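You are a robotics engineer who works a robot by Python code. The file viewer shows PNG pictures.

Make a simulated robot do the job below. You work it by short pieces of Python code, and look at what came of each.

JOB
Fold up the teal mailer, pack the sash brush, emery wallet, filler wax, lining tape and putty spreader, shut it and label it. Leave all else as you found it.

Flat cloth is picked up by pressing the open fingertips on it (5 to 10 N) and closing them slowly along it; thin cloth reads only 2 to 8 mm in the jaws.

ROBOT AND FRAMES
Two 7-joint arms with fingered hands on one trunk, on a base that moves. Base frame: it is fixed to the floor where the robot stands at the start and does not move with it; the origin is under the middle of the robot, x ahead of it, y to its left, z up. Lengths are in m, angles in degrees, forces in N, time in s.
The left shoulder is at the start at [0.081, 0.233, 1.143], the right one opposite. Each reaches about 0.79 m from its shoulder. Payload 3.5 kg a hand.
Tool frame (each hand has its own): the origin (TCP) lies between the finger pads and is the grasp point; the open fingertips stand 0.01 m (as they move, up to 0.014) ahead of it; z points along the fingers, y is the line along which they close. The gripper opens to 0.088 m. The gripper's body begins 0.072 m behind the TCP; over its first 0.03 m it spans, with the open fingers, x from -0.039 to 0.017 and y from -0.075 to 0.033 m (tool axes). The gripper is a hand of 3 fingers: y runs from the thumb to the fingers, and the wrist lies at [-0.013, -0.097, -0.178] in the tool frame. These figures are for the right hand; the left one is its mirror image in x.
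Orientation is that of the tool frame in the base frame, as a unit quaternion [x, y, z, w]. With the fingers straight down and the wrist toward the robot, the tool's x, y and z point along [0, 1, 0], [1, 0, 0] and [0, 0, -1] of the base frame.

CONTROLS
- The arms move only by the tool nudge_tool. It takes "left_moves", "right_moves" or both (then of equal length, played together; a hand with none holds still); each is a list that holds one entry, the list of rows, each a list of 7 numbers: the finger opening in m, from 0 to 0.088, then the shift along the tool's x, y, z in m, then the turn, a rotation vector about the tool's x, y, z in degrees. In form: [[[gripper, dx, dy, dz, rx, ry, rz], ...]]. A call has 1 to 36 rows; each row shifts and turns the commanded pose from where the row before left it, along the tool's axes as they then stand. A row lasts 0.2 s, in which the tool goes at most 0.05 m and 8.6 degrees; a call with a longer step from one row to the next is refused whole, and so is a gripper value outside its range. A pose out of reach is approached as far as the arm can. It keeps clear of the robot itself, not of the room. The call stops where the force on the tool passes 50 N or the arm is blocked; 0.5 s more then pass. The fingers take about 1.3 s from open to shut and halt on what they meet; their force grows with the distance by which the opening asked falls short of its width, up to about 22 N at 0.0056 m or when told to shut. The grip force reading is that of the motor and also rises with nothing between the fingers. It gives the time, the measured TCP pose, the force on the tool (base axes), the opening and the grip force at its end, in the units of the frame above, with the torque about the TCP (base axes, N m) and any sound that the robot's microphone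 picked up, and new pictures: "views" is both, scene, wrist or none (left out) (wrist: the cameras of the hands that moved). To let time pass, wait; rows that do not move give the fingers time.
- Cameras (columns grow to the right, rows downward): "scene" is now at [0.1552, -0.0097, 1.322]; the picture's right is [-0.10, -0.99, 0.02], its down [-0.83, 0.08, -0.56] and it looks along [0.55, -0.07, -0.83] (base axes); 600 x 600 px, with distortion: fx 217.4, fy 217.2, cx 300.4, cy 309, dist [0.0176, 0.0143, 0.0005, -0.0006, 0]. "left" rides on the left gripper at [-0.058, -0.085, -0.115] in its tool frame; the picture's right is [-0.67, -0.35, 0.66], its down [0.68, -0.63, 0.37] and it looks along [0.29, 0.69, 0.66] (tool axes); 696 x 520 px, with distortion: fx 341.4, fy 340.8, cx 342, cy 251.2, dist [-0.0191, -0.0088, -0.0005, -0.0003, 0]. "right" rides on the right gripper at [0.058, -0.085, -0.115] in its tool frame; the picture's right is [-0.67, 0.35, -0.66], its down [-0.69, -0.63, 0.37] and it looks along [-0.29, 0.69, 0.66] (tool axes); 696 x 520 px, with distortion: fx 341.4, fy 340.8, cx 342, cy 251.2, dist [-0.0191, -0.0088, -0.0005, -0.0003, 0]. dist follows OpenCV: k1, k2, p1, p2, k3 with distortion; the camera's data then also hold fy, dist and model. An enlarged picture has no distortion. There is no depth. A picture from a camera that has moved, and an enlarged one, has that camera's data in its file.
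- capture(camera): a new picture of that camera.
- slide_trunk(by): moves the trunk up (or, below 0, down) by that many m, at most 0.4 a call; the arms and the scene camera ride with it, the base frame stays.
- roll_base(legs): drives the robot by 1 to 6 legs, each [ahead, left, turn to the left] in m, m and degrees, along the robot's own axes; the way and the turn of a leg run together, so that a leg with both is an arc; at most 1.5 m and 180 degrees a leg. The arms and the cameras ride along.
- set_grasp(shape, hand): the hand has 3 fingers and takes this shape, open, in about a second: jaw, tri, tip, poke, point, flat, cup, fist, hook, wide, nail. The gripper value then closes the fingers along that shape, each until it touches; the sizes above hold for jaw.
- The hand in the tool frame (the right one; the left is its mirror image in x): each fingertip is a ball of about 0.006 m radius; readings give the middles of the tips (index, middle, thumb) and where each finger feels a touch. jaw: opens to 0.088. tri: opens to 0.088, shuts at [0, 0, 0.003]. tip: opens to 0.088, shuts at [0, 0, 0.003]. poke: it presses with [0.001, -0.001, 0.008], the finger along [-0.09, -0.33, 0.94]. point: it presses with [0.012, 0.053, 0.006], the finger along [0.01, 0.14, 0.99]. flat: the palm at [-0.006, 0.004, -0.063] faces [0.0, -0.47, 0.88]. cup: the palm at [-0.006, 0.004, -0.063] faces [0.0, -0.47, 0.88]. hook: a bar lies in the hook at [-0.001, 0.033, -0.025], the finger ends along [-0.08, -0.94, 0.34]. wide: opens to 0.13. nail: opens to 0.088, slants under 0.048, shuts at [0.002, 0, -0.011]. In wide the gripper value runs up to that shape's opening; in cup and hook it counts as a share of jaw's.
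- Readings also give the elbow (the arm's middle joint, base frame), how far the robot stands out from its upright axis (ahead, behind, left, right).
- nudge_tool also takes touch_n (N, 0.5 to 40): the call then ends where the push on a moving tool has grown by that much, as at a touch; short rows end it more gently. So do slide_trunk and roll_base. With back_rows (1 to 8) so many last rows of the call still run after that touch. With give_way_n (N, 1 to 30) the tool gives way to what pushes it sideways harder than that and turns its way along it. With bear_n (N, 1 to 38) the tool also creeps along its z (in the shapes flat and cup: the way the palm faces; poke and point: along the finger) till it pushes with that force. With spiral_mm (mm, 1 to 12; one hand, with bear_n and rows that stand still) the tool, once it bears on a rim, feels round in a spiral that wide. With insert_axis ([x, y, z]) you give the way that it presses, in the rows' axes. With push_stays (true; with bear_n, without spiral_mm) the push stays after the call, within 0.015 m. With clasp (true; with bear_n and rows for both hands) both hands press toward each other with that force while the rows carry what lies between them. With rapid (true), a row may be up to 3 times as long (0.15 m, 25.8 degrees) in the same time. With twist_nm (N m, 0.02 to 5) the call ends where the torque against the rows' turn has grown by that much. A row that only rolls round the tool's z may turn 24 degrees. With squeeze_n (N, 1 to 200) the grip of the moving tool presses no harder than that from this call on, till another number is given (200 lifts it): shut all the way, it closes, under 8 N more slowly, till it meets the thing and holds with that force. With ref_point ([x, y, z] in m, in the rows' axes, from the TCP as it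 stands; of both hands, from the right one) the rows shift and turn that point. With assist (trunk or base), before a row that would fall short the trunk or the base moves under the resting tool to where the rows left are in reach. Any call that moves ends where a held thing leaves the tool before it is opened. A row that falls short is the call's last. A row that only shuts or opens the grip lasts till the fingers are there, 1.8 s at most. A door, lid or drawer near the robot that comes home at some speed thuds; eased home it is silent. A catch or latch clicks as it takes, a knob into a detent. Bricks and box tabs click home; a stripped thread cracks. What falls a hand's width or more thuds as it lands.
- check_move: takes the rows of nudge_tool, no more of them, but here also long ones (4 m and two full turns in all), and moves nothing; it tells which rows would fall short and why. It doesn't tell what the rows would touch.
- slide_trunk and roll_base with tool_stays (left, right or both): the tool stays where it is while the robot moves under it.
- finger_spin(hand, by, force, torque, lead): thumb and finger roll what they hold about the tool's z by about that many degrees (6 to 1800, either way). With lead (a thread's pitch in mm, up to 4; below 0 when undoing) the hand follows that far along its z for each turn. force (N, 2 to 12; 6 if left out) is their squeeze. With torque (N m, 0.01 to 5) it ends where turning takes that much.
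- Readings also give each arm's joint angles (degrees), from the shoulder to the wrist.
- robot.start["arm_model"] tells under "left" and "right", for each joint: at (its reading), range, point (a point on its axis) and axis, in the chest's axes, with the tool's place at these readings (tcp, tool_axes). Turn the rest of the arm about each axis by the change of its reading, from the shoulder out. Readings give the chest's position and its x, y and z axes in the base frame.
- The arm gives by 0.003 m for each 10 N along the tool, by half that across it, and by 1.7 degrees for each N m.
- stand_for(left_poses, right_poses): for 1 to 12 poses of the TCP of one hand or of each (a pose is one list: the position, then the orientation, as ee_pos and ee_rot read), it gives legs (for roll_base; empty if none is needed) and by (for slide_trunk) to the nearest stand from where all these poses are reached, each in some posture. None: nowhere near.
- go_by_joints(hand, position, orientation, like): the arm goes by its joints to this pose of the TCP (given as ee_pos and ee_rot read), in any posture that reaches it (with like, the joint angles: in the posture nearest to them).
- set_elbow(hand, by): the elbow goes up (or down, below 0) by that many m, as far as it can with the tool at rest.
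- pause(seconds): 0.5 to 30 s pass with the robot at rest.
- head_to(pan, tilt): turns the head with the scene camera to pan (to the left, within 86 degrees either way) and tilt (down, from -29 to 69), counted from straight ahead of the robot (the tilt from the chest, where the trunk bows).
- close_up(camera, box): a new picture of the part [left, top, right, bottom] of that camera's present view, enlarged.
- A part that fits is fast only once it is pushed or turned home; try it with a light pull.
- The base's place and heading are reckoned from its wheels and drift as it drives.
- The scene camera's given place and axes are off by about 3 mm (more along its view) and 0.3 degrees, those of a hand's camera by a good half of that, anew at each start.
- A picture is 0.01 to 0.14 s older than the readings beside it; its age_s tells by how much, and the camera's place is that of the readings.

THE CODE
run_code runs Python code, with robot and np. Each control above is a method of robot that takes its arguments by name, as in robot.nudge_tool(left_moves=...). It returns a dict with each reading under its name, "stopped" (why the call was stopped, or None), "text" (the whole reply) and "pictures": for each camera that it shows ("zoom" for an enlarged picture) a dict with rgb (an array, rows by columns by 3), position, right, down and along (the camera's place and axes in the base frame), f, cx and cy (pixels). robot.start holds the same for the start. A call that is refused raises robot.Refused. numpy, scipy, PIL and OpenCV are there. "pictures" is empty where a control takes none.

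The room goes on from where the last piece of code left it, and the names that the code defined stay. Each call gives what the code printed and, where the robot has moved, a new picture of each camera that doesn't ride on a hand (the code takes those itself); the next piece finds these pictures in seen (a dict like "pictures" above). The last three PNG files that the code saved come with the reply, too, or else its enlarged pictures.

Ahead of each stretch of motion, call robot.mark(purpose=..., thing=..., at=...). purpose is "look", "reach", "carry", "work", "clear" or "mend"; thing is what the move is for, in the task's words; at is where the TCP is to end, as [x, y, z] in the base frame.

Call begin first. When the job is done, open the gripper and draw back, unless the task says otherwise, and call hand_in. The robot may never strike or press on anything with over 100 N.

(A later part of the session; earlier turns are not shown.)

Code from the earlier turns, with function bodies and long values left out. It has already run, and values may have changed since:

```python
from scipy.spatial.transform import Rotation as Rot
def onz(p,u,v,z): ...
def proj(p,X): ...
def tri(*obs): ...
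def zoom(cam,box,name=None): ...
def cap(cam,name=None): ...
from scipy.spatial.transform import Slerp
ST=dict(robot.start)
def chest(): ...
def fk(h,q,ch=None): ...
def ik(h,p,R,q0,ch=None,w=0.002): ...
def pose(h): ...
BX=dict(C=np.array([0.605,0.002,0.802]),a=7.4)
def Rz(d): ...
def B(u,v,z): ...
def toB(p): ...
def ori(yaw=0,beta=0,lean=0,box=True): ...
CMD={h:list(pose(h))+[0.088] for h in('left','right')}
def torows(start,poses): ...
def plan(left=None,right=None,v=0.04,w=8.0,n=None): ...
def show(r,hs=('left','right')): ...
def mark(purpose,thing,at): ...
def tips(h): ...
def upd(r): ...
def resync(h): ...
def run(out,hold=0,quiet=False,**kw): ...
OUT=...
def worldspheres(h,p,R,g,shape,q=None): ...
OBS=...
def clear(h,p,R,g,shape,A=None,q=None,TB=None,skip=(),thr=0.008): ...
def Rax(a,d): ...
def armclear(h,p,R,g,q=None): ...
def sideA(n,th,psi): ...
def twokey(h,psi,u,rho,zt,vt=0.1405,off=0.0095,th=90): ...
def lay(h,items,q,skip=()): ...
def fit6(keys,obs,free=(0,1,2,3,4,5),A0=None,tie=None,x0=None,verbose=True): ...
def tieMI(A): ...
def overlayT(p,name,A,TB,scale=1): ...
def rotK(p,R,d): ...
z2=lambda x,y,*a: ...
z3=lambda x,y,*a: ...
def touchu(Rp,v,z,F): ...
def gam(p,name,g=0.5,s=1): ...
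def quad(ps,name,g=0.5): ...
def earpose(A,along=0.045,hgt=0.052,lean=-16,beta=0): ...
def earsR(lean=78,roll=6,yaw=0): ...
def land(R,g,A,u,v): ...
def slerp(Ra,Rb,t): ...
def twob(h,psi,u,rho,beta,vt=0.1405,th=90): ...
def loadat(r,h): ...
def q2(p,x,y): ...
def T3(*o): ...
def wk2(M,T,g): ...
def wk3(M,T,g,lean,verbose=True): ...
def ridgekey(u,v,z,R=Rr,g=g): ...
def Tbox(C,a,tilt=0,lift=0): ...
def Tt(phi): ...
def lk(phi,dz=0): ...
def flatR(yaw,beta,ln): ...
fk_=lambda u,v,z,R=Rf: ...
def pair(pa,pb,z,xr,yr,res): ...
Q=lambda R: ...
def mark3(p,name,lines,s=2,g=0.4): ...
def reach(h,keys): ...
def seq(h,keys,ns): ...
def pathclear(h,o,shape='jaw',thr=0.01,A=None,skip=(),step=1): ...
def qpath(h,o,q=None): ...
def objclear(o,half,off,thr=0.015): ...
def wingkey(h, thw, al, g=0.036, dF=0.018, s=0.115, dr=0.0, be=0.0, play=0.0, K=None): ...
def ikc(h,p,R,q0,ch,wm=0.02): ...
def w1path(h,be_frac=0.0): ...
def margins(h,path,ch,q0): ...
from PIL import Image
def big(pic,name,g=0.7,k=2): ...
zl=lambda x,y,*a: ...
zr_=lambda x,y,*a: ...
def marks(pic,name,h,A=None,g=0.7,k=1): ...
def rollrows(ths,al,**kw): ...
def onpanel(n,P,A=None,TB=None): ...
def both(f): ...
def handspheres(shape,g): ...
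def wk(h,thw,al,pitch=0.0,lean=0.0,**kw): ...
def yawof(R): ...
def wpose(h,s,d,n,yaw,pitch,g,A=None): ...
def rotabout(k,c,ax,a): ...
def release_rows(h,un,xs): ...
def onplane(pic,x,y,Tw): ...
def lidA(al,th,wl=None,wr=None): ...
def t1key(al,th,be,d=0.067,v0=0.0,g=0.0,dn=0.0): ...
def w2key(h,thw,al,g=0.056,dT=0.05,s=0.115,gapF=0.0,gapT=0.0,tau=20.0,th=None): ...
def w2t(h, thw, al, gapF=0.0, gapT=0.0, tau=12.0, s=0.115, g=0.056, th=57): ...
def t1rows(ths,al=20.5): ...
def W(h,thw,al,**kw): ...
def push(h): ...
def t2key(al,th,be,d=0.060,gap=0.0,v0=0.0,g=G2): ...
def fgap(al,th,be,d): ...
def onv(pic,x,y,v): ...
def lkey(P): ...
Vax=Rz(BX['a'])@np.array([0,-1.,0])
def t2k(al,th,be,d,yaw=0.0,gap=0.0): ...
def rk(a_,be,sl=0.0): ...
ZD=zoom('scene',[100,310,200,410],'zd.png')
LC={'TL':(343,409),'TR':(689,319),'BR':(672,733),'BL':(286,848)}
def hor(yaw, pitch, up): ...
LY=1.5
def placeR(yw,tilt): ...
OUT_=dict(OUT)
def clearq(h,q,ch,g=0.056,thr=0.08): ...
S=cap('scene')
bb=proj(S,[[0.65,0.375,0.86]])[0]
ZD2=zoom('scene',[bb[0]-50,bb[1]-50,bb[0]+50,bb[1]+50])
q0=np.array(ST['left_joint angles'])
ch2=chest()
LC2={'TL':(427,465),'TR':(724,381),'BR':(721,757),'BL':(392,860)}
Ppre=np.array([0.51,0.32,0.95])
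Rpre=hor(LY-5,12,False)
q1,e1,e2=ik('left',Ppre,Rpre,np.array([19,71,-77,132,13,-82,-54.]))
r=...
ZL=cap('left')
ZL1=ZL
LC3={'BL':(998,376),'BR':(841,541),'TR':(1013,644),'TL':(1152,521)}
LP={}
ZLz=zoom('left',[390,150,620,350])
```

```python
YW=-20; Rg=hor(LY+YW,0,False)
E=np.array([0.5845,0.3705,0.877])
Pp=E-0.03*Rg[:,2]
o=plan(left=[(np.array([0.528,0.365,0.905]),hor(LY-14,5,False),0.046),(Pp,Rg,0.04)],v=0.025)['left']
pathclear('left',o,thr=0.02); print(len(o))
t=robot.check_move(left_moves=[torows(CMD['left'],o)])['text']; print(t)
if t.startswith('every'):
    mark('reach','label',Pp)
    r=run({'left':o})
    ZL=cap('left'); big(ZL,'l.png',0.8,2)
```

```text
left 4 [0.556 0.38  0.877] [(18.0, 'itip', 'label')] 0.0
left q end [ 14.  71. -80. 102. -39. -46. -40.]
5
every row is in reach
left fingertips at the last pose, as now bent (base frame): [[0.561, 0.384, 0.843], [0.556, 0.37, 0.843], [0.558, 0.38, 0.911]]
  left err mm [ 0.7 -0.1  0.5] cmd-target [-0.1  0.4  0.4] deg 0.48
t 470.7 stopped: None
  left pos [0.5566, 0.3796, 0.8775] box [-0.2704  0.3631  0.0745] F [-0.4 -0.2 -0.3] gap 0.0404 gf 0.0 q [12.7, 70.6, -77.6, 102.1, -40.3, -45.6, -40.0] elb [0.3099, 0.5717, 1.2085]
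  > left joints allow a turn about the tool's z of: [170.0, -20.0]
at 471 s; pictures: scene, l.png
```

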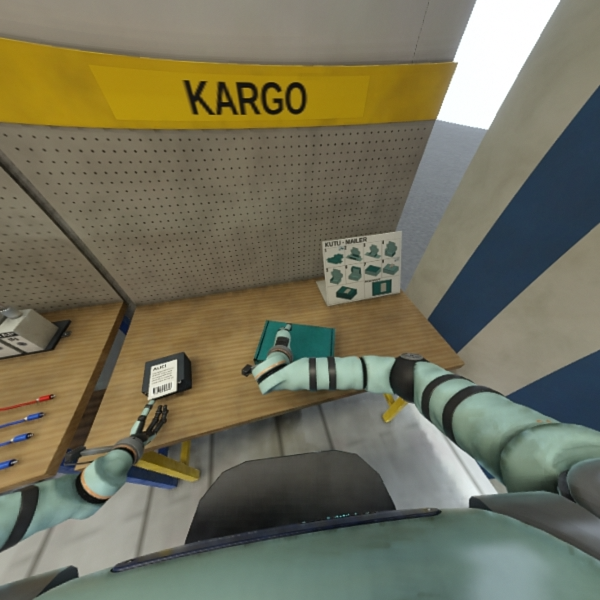

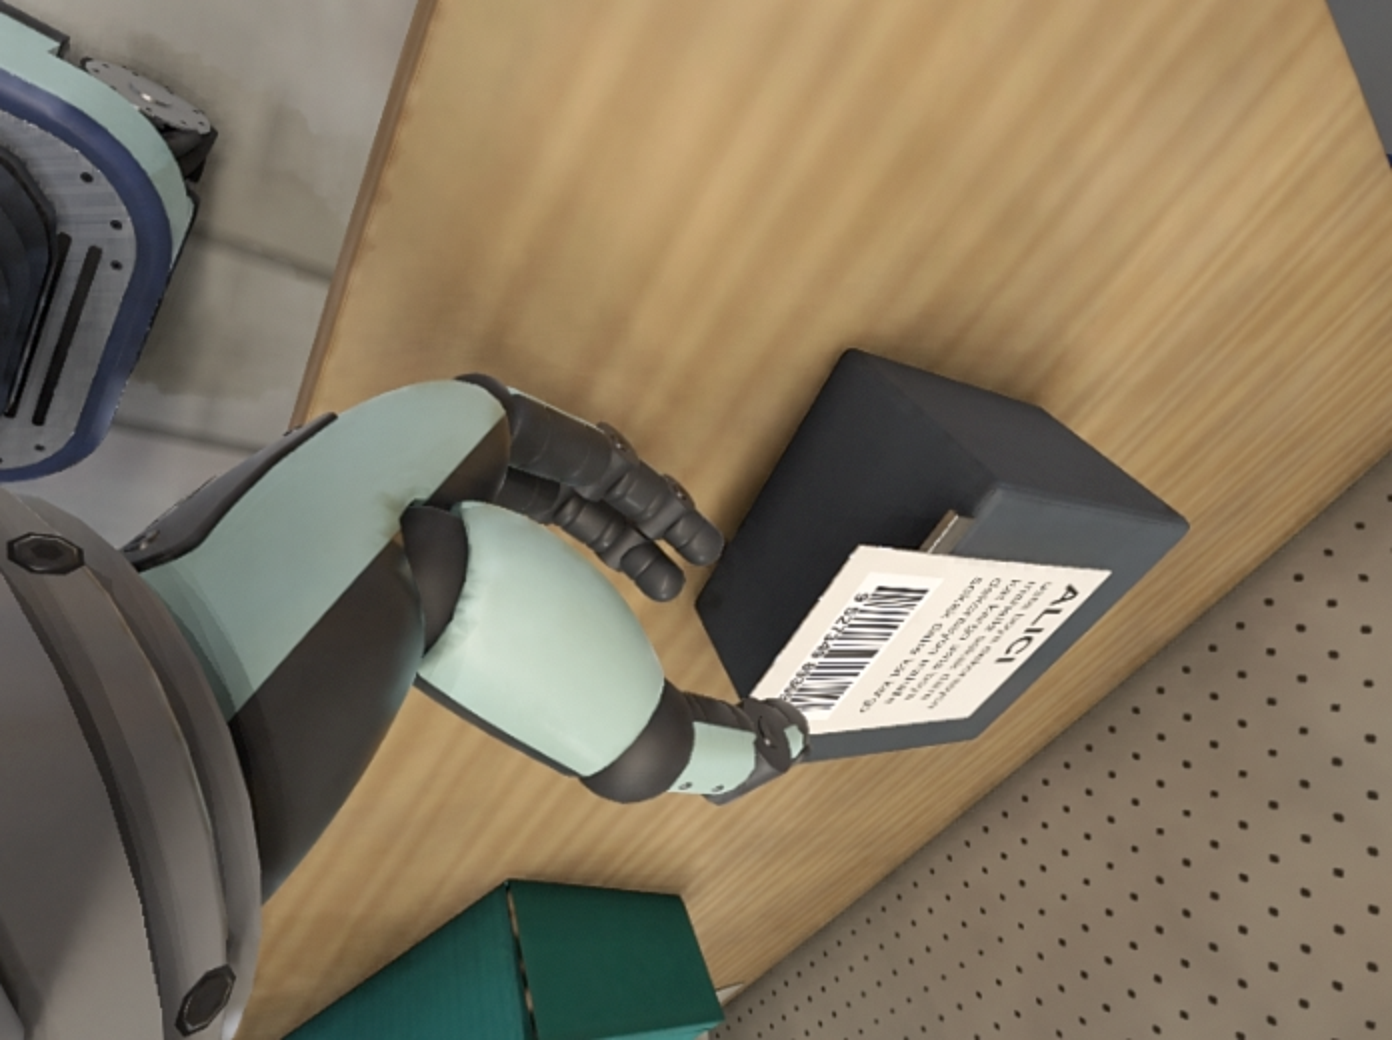

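```python
LC4={'BL':(861,545),'TR':(969,716),'TL':(1112,572)}
for k in LC4:
    a=(ZL1,LC3[k][0]/2-.25,LC3[k][1]/2-.25); b=(ZL,LC4[k][0]/2-.25,LC4[k][1]/2-.25); c=(ZD,LC[k][0]/2-.25,LC[k][1]/2-.25)
    X,e=tri(a,b); X2,e2=tri(b,c); print(k,X.round(4),e,X2.round(4),e2)
for z in (0.873,0.876,0.879):
    P={k:onz(ZL,x/2-.25,y/2-.25,z) for k,(x,y) in LC4.items()}
    print(z,{k:v[:2].round(4).tolist() for k,v in P.items()},np.linalg.norm(P['TL']-P['TR']).round(4),np.linalg.norm(P['TL']-P['BL']).round(4),'edge',onz(ZL,751/2,695/2,z).round(4),'strip',onz(ZL,952/2,511/2,z-0.002).round(4))
print('strip',tri((ZL1,1058/2,384/2),(ZL,952/2,511/2)))
print(ST['left_fingertips'], proj(ZL,tips('left'))*2)
```

```text
BL [0.5853 0.4068 0.8743] [0.0001, 0.0001] [0.5817 0.409  0.8772] [0.0001, 0.0001]
TR [0.701  0.3347 0.8758] [0.0, 0.0] [0.6983 0.3365 0.8771] [0.0003, 0.0003]
TL [0.6983 0.4101 0.8759] [0.0002, 0.0002] [0.6953 0.4118 0.8781] [0.0011, 0.0011]
0.873 {'BL': [0.5873, 0.4058], 'TR': [0.7087, 0.3302], 'TL': [0.7065, 0.4081]} 0.0779 0.1192 edge [0.5888 0.3491 0.873 ] strip [0.6119 0.4183 0.871 ]
0.876 {'BL': [0.5832, 0.4081], 'TR': [0.7005, 0.335], 'TL': [0.6984, 0.4102]} 0.0753 0.1152 edge [0.5846 0.3532 0.876 ] strip [0.6071 0.4201 0.874 ]
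0.879 {'BL': [0.5791, 0.4103], 'TR': [0.6924, 0.3398], 'TL': [0.6903, 0.4124]} 0.0727 0.1113 edge [0.5805 0.3574 0.879 ] strip [0.6022 0.4219 0.877 ]
strip (array([0.6097, 0.419 , 0.8721]), [0.0002, 0.0002])
[[-0.0053, 0.0261, 0.0027], [0.0094, 0.0258, 0.0037], [0.0001, -0.0269, 0.0015]] [[694.5664 541.8232]
 [659.2814 581.8028]
 [767.7982 735.0405]]
at 471 s; pictures: none, as the robot has not moved
```

```python
Pg=np.array([0.5975,0.370,0.8752])-0.003*Rg[:,2]
o=plan(left=[(Pg,Rg,0.022)],n=3)['left']
o+=[(Pg,Rg,0.0)]
mark('reach','label',Pg)
r=run({'left':o},hold=2,squeeze_n=10)
print(ST['left_fingertips'],ST.get('left_touch'))
ZL=cap('left'); big(ZL,'l.png',0.8,2)
```

```text
left err mm [2.6 0.1 1.4] cmd-target [0.2 0.1 0.2] deg 0.33
t 474.2 stopped: None
  left pos [0.597, 0.3698, 0.8766] box [-0.23    0.373   0.0736] F [ 0.5 -2.5 -0.4] gap 0.0 gf 10.0 q [17.7, 68.4, -77.4, 97.7, -36.6, -41.0, -43.3] elb [0.3273, 0.5604, 1.2047]
  > left_mean force: [-0.24, -0.73, -0.05]
  > left_touch: [[-0.0075, -0.001, 0.0046], [0.0087, -0.0021, 0.0033], [-0.0003, -0.0036, 0.0025]]
  > right_mean force: [0.04, -0.12, -0.05]
  > left joints allow a turn about the tool's z of: [150.0, -20.0]
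[[-0.006, 0.0005, 0.0028], [0.0087, 0.0016, 0.0026], [-0.0002, -0.0075, 0.0023]] [[-0.0075, -0.001, 0.0046], [0.0087, -0.0021, 0.0033], [-0.0003, -0.0036, 0.0025]]
at 474 s; pictures: scene, l.png
```

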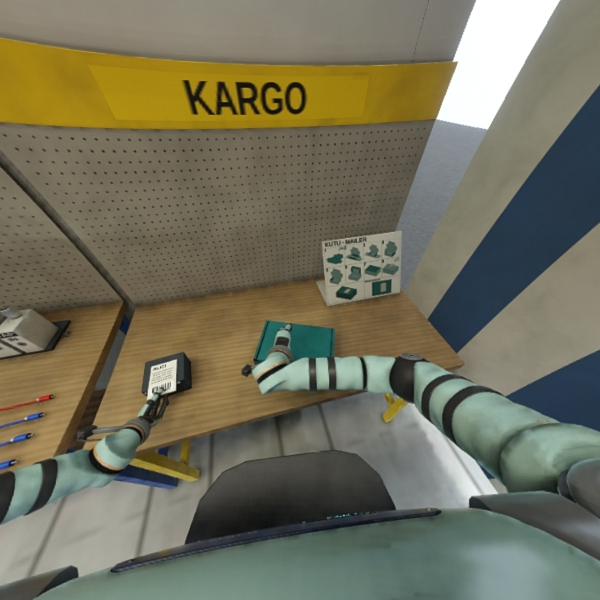

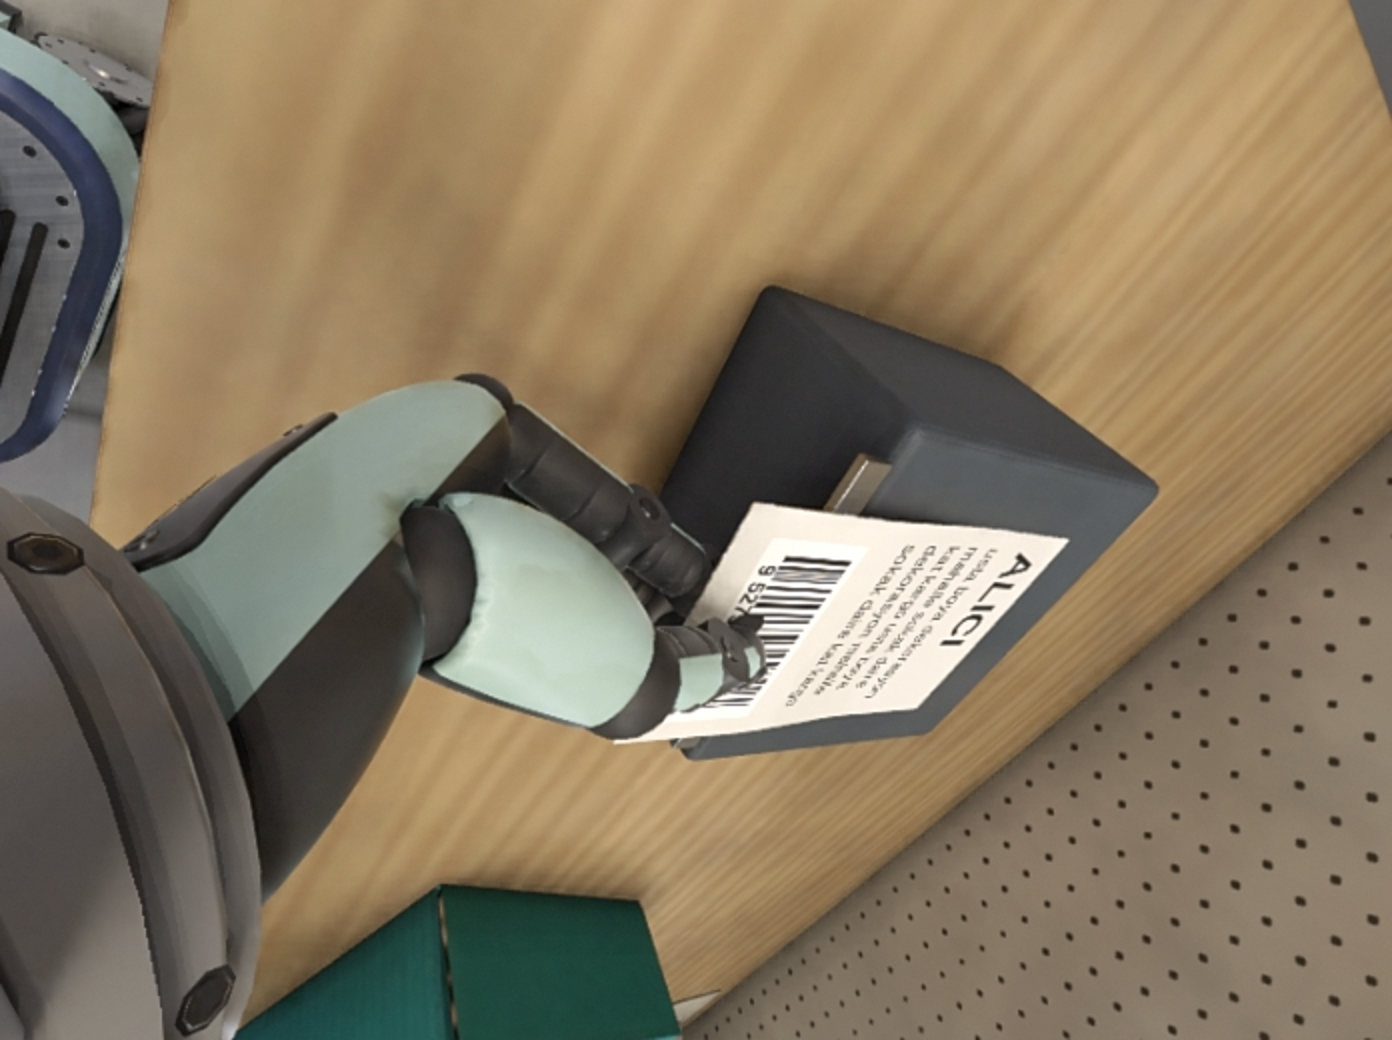

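```python
p0=CMD['left'][0].copy()
o=plan(left=[(p0+[-0.004,0,0.010],Rg,0.0),(p0+[-0.014,0,0.035],Rg,0.0)],n=5)['left']
mark('work','label',o[-1][0])
r=run({'left':o},touch_n=6)
print(ST['left_fingertips'],ST.get('left_touch'))
ZL=cap('left'); big(ZL,'l.png',0.8,2)
ZD3=zoom('scene',[bb[0]-50,bb[1]-50,bb[0]+50,bb[1]+50],'zd.png')
```

```text
left err mm [-1.3  0.5 -0.6] cmd-target [-0.4 -0.1  0.4] deg 0.41
t 476.2 stopped: None
  left pos [0.5797, 0.372, 0.9096] box [-0.2464  0.367   0.1066] F [ 0.4 -0.6 -0.2] gap 0.0 gf 10.0 q [17.0, 74.2, -77.1, 107.2, -31.7, -44.6, -46.3] elb [0.3232, 0.5697, 1.2316]
  > left_touch: [[-0.0056, -0.002, 0.0028], [0.0098, -0.0033, 0.0028], [0.0007, -0.0034, 0.0027]]
  > left joints allow a turn about the tool's z of: [240.0, -20.0]
[[-0.006, 0.0005, 0.0028], [0.0098, 0.0022, 0.0032], [-0.0002, -0.0075, 0.0023]] [[-0.0056, -0.002, 0.0028], [0.0098, -0.0033, 0.0028], [0.0007, -0.0034, 0.0027]]
at 476 s; pictures: scene, l.png, zd.png
```

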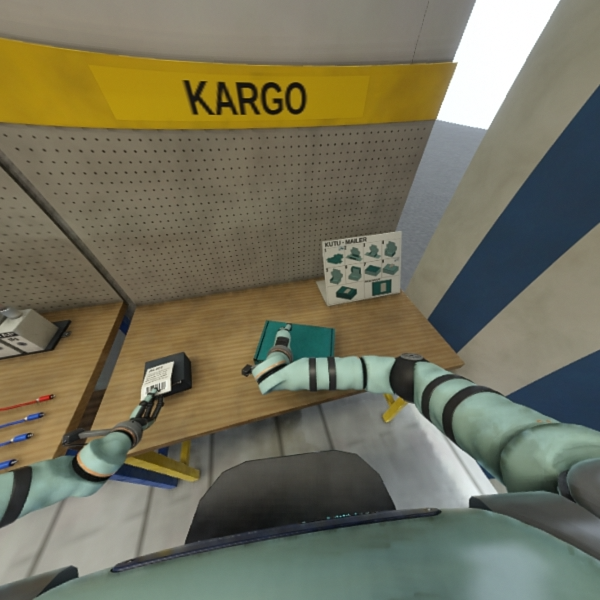

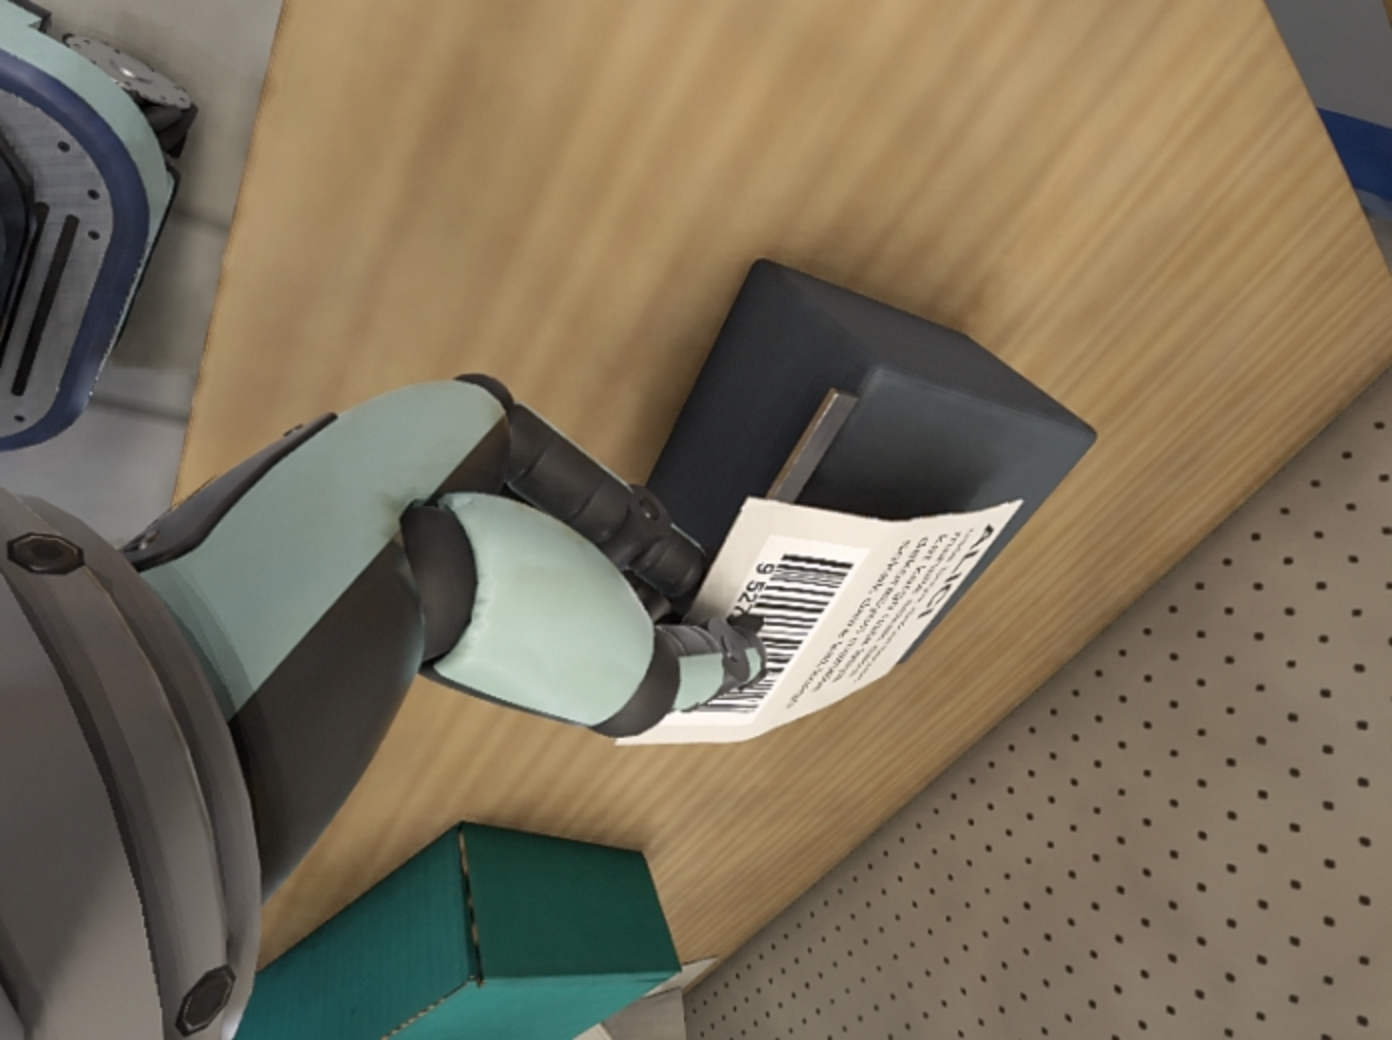

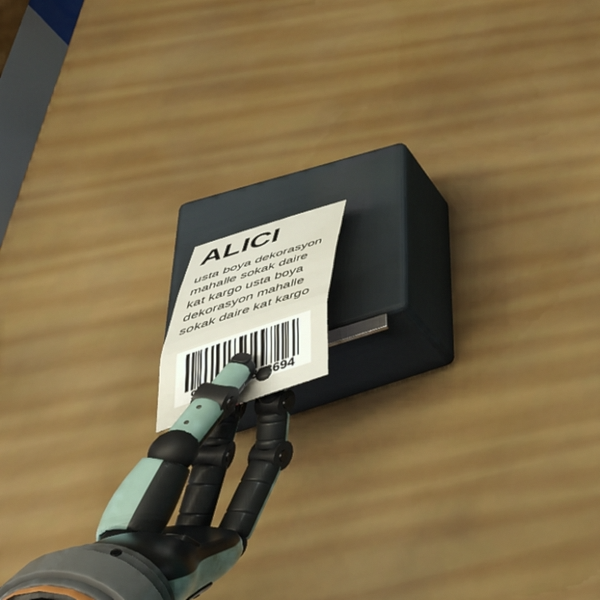

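```python
La={'BL':(749,497),'BR':(615,744),'TL':(1023,500),'TR':(884,675),'ML':(893,521),'MR':(745,741)}
Lb={'TL':(194,247),'TR':(347,200),'BR':(328,374),'BL':(156,432),'ML':(161,348),'MR':(328,294)}
p,R=pose('left'); LT={}
for k in La:
    X,e=tri((ZL,La[k][0]/2-.25,La[k][1]/2-.25),(ZD3,*Lb[k])); LT[k]=X; print(k,X.round(4),e,'rel',((X-p)@Rz(LY)).round(4))
print([round(float(np.linalg.norm(LT[a]-LT[b])),4) for a,b in(('TL','TR'),('TR','MR'),('MR','BR'),('BR','BL'),('BL','ML'),('ML','TL'))])
S=cap('scene'); b2=proj(S,[B(0,0,0.06)])[0]
Z2=zoom('scene',[b2[0]-55,b2[1]-55,b2[0]+55,b2[1]+55])
im=Image.fromarray((255*(Z2['rgb']/255.)**0.7).astype(np.uint8)).resize((1200,1200),Image.BICUBIC)
from PIL import ImageDraw
d=ImageDraw.Draw(im)
for P in ([0.09,0.134,0.0825],[0.09,-0.134,0.0825],[-0.09,0.134,0.0825],[-0.09,-0.134,0.0825],[-0.09,0.134,0],[0.058,0.0175,0.081],[0.058,-0.0575,0.081],[-0.058,0.0175,0.081],[-0.058,-0.0575,0.081]):
    x,y=proj(Z2,[B(*P)])[0]*2+0.5; d.ellipse([x-3,y-3,x+3,y+3],outline='red')
im.save('z.png')
ZR=cap('right'); im=Image.fromarray((255*(ZR['rgb']/255.)**0.7).astype(np.uint8)).resize((1392,1040),Image.BICUBIC); d=ImageDraw.Draw(im)
for P in ([0.09,0.134,0.0825],[0.09,-0.134,0.0825],[-0.09,0.134,0.0825],[-0.09,-0.134,0.0825],[-0.09,0,0.0805]):
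    x,y=proj(ZR,[B(*P)])[0]*2+0.5; d.ellipse([x-3,y-3,x+3,y+3],outline='red')
im.save('r.png')
```

```text
BL [0.5654 0.4086 0.9133] [0.0006, 0.0006] rel [-0.0133  0.037   0.0037]
BR [0.5698 0.334  0.9136] [0.0002, 0.0002] rel [-0.0109 -0.0377  0.004 ]
TL [0.675  0.4118 0.8955] [0.0021, 0.0021] rel [ 0.0963  0.0372 -0.0141]
TR [0.6782 0.3361 0.8969] [0.0018, 0.0018] rel [ 0.0976 -0.0384 -0.0127]
ML [0.6061 0.4095 0.9146] [0.003, 0.003] rel [0.0274 0.0368 0.005 ]
MR [0.6097 0.3341 0.9164] [0.0022, 0.0022] rel [ 0.029  -0.0386  0.0068]
[0.0757, 0.0712, 0.0401, 0.0747, 0.0407, 0.0715]
at 476 s; pictures: z.png, r.png
```

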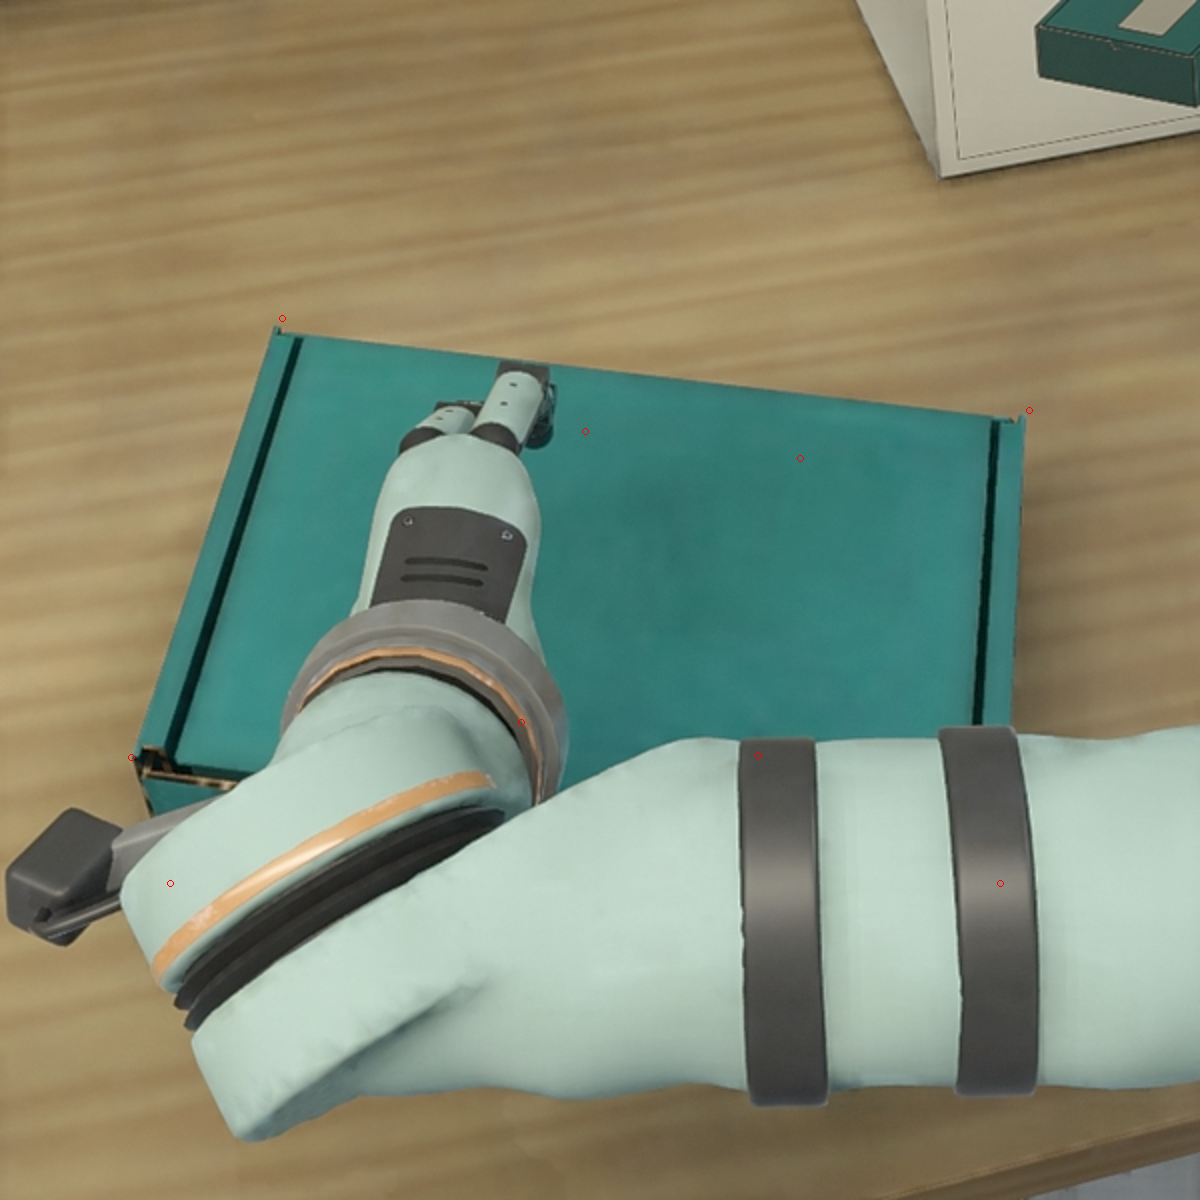

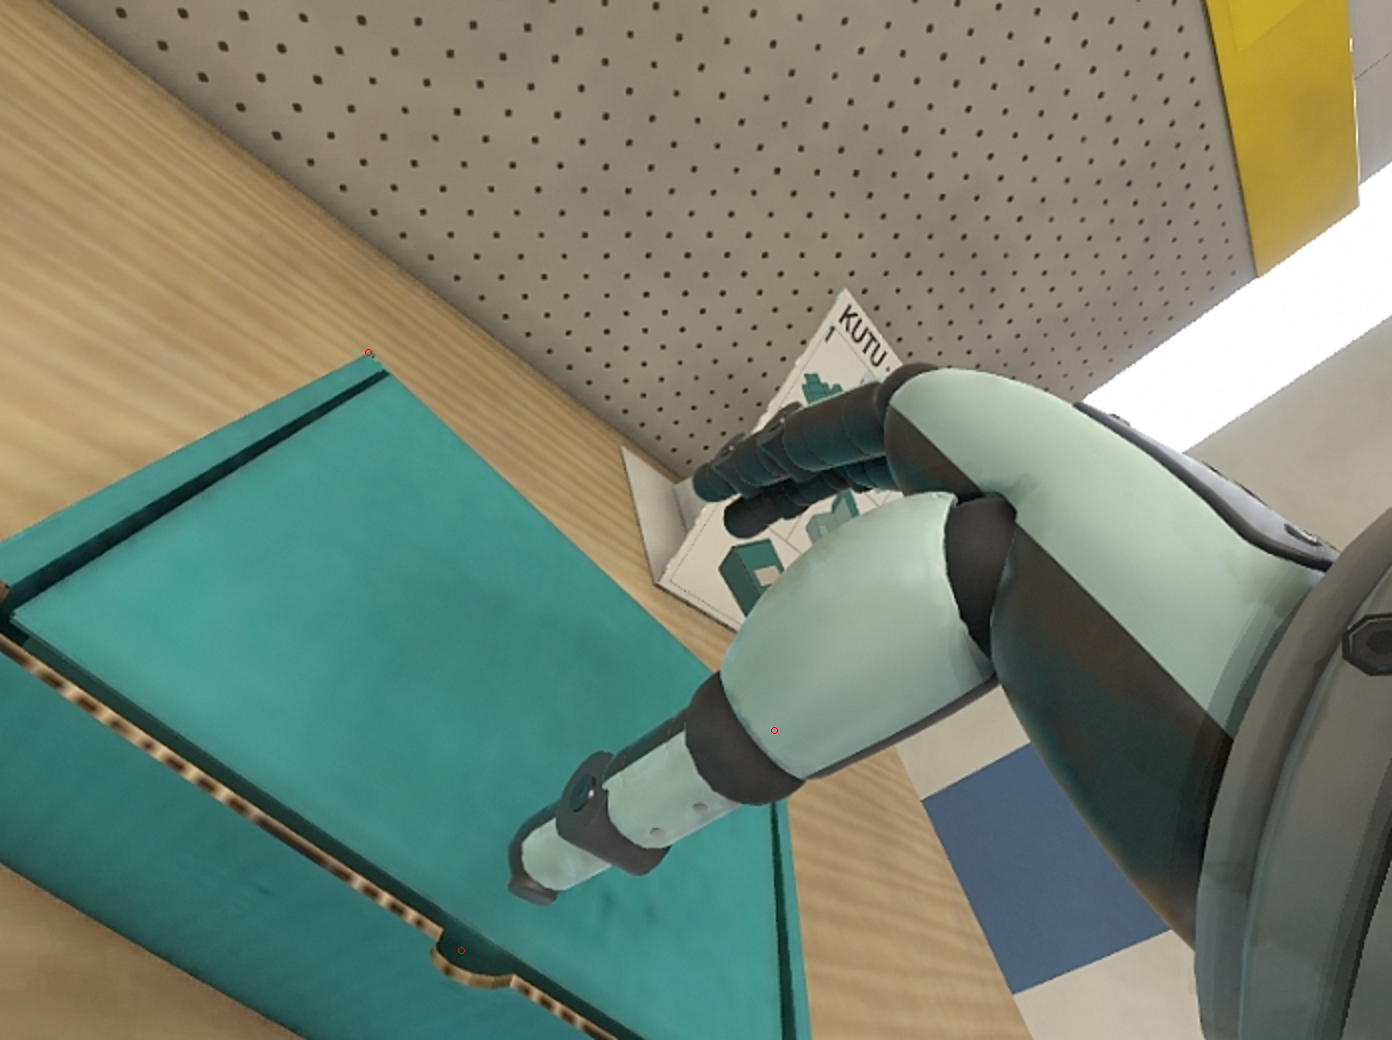

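```python
pL,RL=pose('left')
# label frame as it hangs now (x along label, z up), kept in tool axes
RLab=RL.T@Rz(LY+0.7)
Lpts={k:RL.T@(v-pL) for k,v in LT.items()}
def labR(tilt,dyaw=0): return Rax(-Vax,tilt)@Rz(BX['a']+dyaw)@RLab.T
far=(Lpts['TL']+Lpts['TR'])/2
TL_=28
Rp=labR(TL_); print('far rel',((Rp@far)@Rz(BX['a'])).round(4))
Ph=B(0.0565,-0.02,0.081+0.014)-Rp@far; print('hover',toB(Ph).round(4))
def pairclear(pl,Rl,gl,ql,pr,Rr,gr,qr):
    W1=worldspheres('left',pl,Rl,gl,'jaw',ql); W2=worldspheres('right',pr,Rr,gr,'jaw',qr); best=(9,)
    for k,(P,r) in W1.items():
        for k2,(P2,r2) in W2.items():
            d=(np.linalg.norm(P[:,None]-P2[None],axis=2)-r[:,None]-r2[None]).min()
            if d<best[0]: best=(round(float(d),3),k,k2)
    return best
Pf=B(-0.0375,-0.02,0.081+0.033)
ql,e=ikc('left',Pf,Rp,np.array([70,25,-83,90,65,-60,-95.]),chest()); print('left place',ql.round(),round(e,4),clear('left',Pf,Rp,0.0,'jaw',q=ql,thr=0.015)[:3],clear('left',Pf,Rp,0.015,'jaw',q=ql,thr=0.015)[:3])
for yw in (50,60,70,80):
  for be in (0,):
    Rr=ori(yw,be); pr=B(0.04,-0.02,0.090)
    qr,e=ikc('right',pr,Rr,np.array([55,35,-75,70,10,-60,80.]),chest())
    print(yw,be,qr.round(),round(e,4),pairclear(Pf,Rp,0,ql,pr,Rr,0.04,qr))
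```

```text
far rel [ 0.0793 -0.0018 -0.0573]
hover [-0.0228 -0.0182  0.1523]
left place [  61.   21.  -88.   79.   63.  -50. -113.] 0.0 [(2.5, 'iknu', 'lid'), (3.3, 'mknu', 'lid'), (4.6, 'iknu', 'tuck')] [(0.5, 'iknu', 'lid'), (1.4, 'mknu', 'lid'), (2.4, 'iknu', 'tuck')]
50 0 [ 52.  25. -67.  61.  63. -41.  25.] 0.0 (0.02, 'flange', 'cam')
60 0 [ 49.  23. -58.  57.  74. -45.   0.] 0.0 (0.039, 'flange', 'cam')
70 0 [ 47.  19. -46.  51.  82. -53. -21.] 0.0 (0.053, 'ttip', 'tmid')
80 0 [ 48.  14. -37.  42.  87. -61. -38.] 0.0 (0.058, 'ttip', 'tmid')
at 476 s; pictures: none, as the robot has not moved
```

```python
Ph=B(0.0565,-0.02,0.081+0.012)-Rp@far
def slerp(Ra,Rb,s): return Slerp([0,1],Rot.from_matrix([Ra,Rb]))(s).as_matrix()
R0=CMD['left'][1]
kL=[(np.array([0.572,0.34,0.955]),slerp(R0,Rp,0.12),0.0),(np.array([0.575,0.16,0.985]),slerp(R0,Rp,0.55),0.0),(Ph+B(0,0.04,0.015)-B(0,0,0),slerp(R0,Rp,0.92),0.0),(Ph,Rp,0.0)]
RR_=ori(65,0); PRh=B(0.045,-0.075,0.135)
kR=[(B(-0.02,-0.04,0.16),ori(25,15),0.07),(B(0.03,-0.075,0.148),ori(55,4),0.05),(PRh,RR_,0.04)]
n=16
oL=plan(left=kL,n=n)['left']; oR=plan(right=kR,n=11)['right']; oR+=[oR[-1]]*(len(oL)-len(oR))
QL,eL=qpath('left',oL); QR,eR=qpath('right',oR); print(len(oL),len(oR),eL,eR,QL[-1].round(),QR[-1].round(), 'min|j6|',np.abs(QL[:,5]).min().round(),np.abs(QR[:,5]).min().round())
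print([pairclear(a[0],a[1],0,qa,b[0],b[1],b[2],qb)[0] for a,qa,b,qb in zip(oL,QL,oR,QR)])
OBS.pop('label',None)
pathclear('left',oL,thr=0.015); pathclear('right',oR,thr=0.015)
print('far z',[round(float((p+R@far)[2]),3) for p,R,g in oL])
fold=(Lpts['ML']+Lpts['MR'])/2; fold=fold-RL.T@np.array([0,0,0.001])
def lay(phi,tilt,u0=0.0572,v0=-0.02,L=0.0752):
    R=labR(tilt); F=B(u0-L*np.cos(np.radians(phi)),v0,0.0815+L*np.sin(np.radians(phi))); return (F-R@fold,R,0.0)
oLay=[lay(a,b) for a,b in((40,29),(32,32),(24,35),(16,38),(10,40))]
for p,R,g in oLay: print(toB(p).round(4),clear('left',p,R,0.0,'jaw',thr=0.015)[:2])
oP=[(B(0.04,-0.02,0.09),RR_,0.04)]*len(oLay)
print(robot.check_move(left_moves=[torows(CMD['left'],oL+oLay)],right_moves=[torows(CMD['right'],oR+oP)])['text'])
```

```text
16 16 6.778331747137842e-08 1.26864564995893e-07 [  71.   22.  -94.   81.   70.  -47. -111.] [  88.   32. -134.   69.   32.   10.   77.] min|j6| 45.0 2.0
[0.256, 0.27, 0.279, 0.282, 0.279, 0.275, 0.269, 0.263, 0.239, 0.211, 0.183, 0.152, 0.122, 0.095, 0.072, 0.062]
left q end [  71.   22.  -94.   81.   70.  -47. -111.]
right q end [  88.   32. -134.   69.   32.   10.   77.]
far z [0.922, 0.936, 0.942, 0.946, 0.948, 0.949, 0.948, 0.946, 0.943, 0.939, 0.935, 0.93, 0.924, 0.918, 0.91, 0.896]
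[-0.0274 -0.0187  0.1392] []
[-0.0331 -0.0187  0.1322] []
[-0.0374 -0.0187  0.1243] []
[-0.0403 -0.0187  0.1157] [(11.1, 'iknu', 'lid'), (12.6, 'iknu', 'tuck')]
[-0.0416 -0.0187  0.109 ] [(5.9, 'iknu', 'lid'), (7.2, 'iknu', 'tuck')]
every row is in reach
left fingertips at the last pose, as now bent (base frame): [[0.589, -0.062, 0.908], [0.577, -0.073, 0.911], [0.589, -0.068, 0.916]]
right fingertips at the last pose, as now bent (base frame): [[0.691, -0.07, 0.891], [0.7, -0.08, 0.889], [0.615, -0.134, 0.892]]
at 476 s; pictures: scene
```

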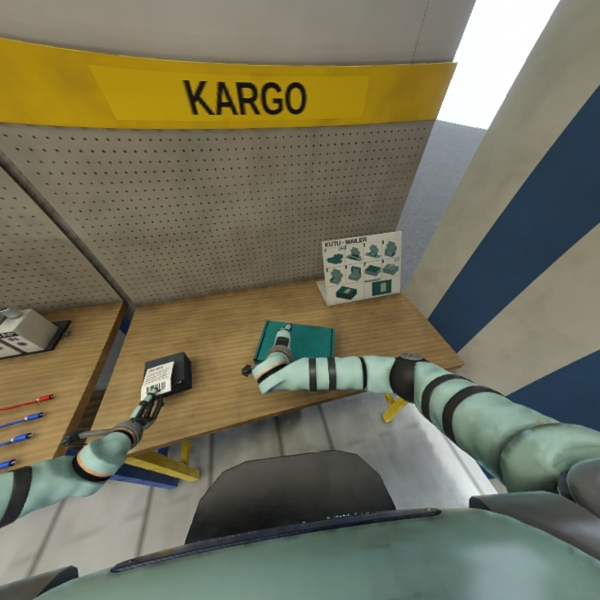

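```python
mark('carry','label',Ph)
r=run({'left':oL,'right':oR})
print(ST.get('left_touch'))
def overlay(pic,name,pts,g=0.75):
    h,w=pic['rgb'].shape[:2]
    im=Image.fromarray((255*(pic['rgb']/255.)**g).astype(np.uint8)).resize((2*w,2*h),Image.BICUBIC); d=ImageDraw.Draw(im)
    for P in pts:
        x,y=proj(pic,[B(*P)])[0]*2+0.5; d.ellipse([x-4,y-4,x+4,y+4],outline='red')
    im.save(name)
PTS=[[0.09,0.134,0.0825],[0.09,-0.134,0.0825],[-0.09,0.134,0.0825],[-0.09,-0.134,0.0825],[0.0575,0.0175,0.082],[0.0575,-0.0575,0.082],[-0.0575,0.0175,0.082],[-0.0575,-0.0575,0.082]]
Z2=zoom('scene',[b2[0]-55,b2[1]-55,b2[0]+55,b2[1]+55]); ZL=cap('left'); ZR=cap('right')
overlay(Z2,'z.png',PTS); overlay(ZL,'l.png',PTS); overlay(ZR,'r.png',PTS)
```

```text
left err mm [-0.5  0.8  1.9] cmd-target [ 0.2  0.4 -0.2] deg 0.36
  right err mm [-0.4 -0.6 -0.4] cmd-target [-0.1  0.1 -0.2] deg 0.45
t 480.5 stopped: None
  left pos [0.5997, -0.072, 0.9552] box [-0.0233 -0.0174  0.1522] F [-0.7  0.1 -0.7] gap 0.0 gf 10.1 q [72.1, 23.7, -94.8, 83.6, 68.3, -47.4, -107.8] elb [0.5041, 0.2791, 1.2496]
  right pos [0.633, -0.155, 0.9376] box [ 0.0446 -0.0756  0.1346] F [ 0.1 -0.3  0.3] gap 0.0395 gf 0.1 q [90.0, 31.6, -135.6, 71.7, 43.9, 10.0, 66.2] elb [0.3867, -0.2747, 1.3429]
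  > left_touch: [[-0.0046, -0.0029, 0.0035], [0.0099, -0.0031, 0.0034], [0.0004, -0.0028, 0.002]]
  > left joints allow a turn about the tool's z of: [200.0, -170.0]
  > right joints allow a turn about the tool's z of: [140.0, -50.0]
[[-0.0046, -0.0029, 0.0035], [0.0099, -0.0031, 0.0034], [0.0004, -0.0028, 0.002]]
at 481 s; pictures: scene, z.png, l.png, r.png
```

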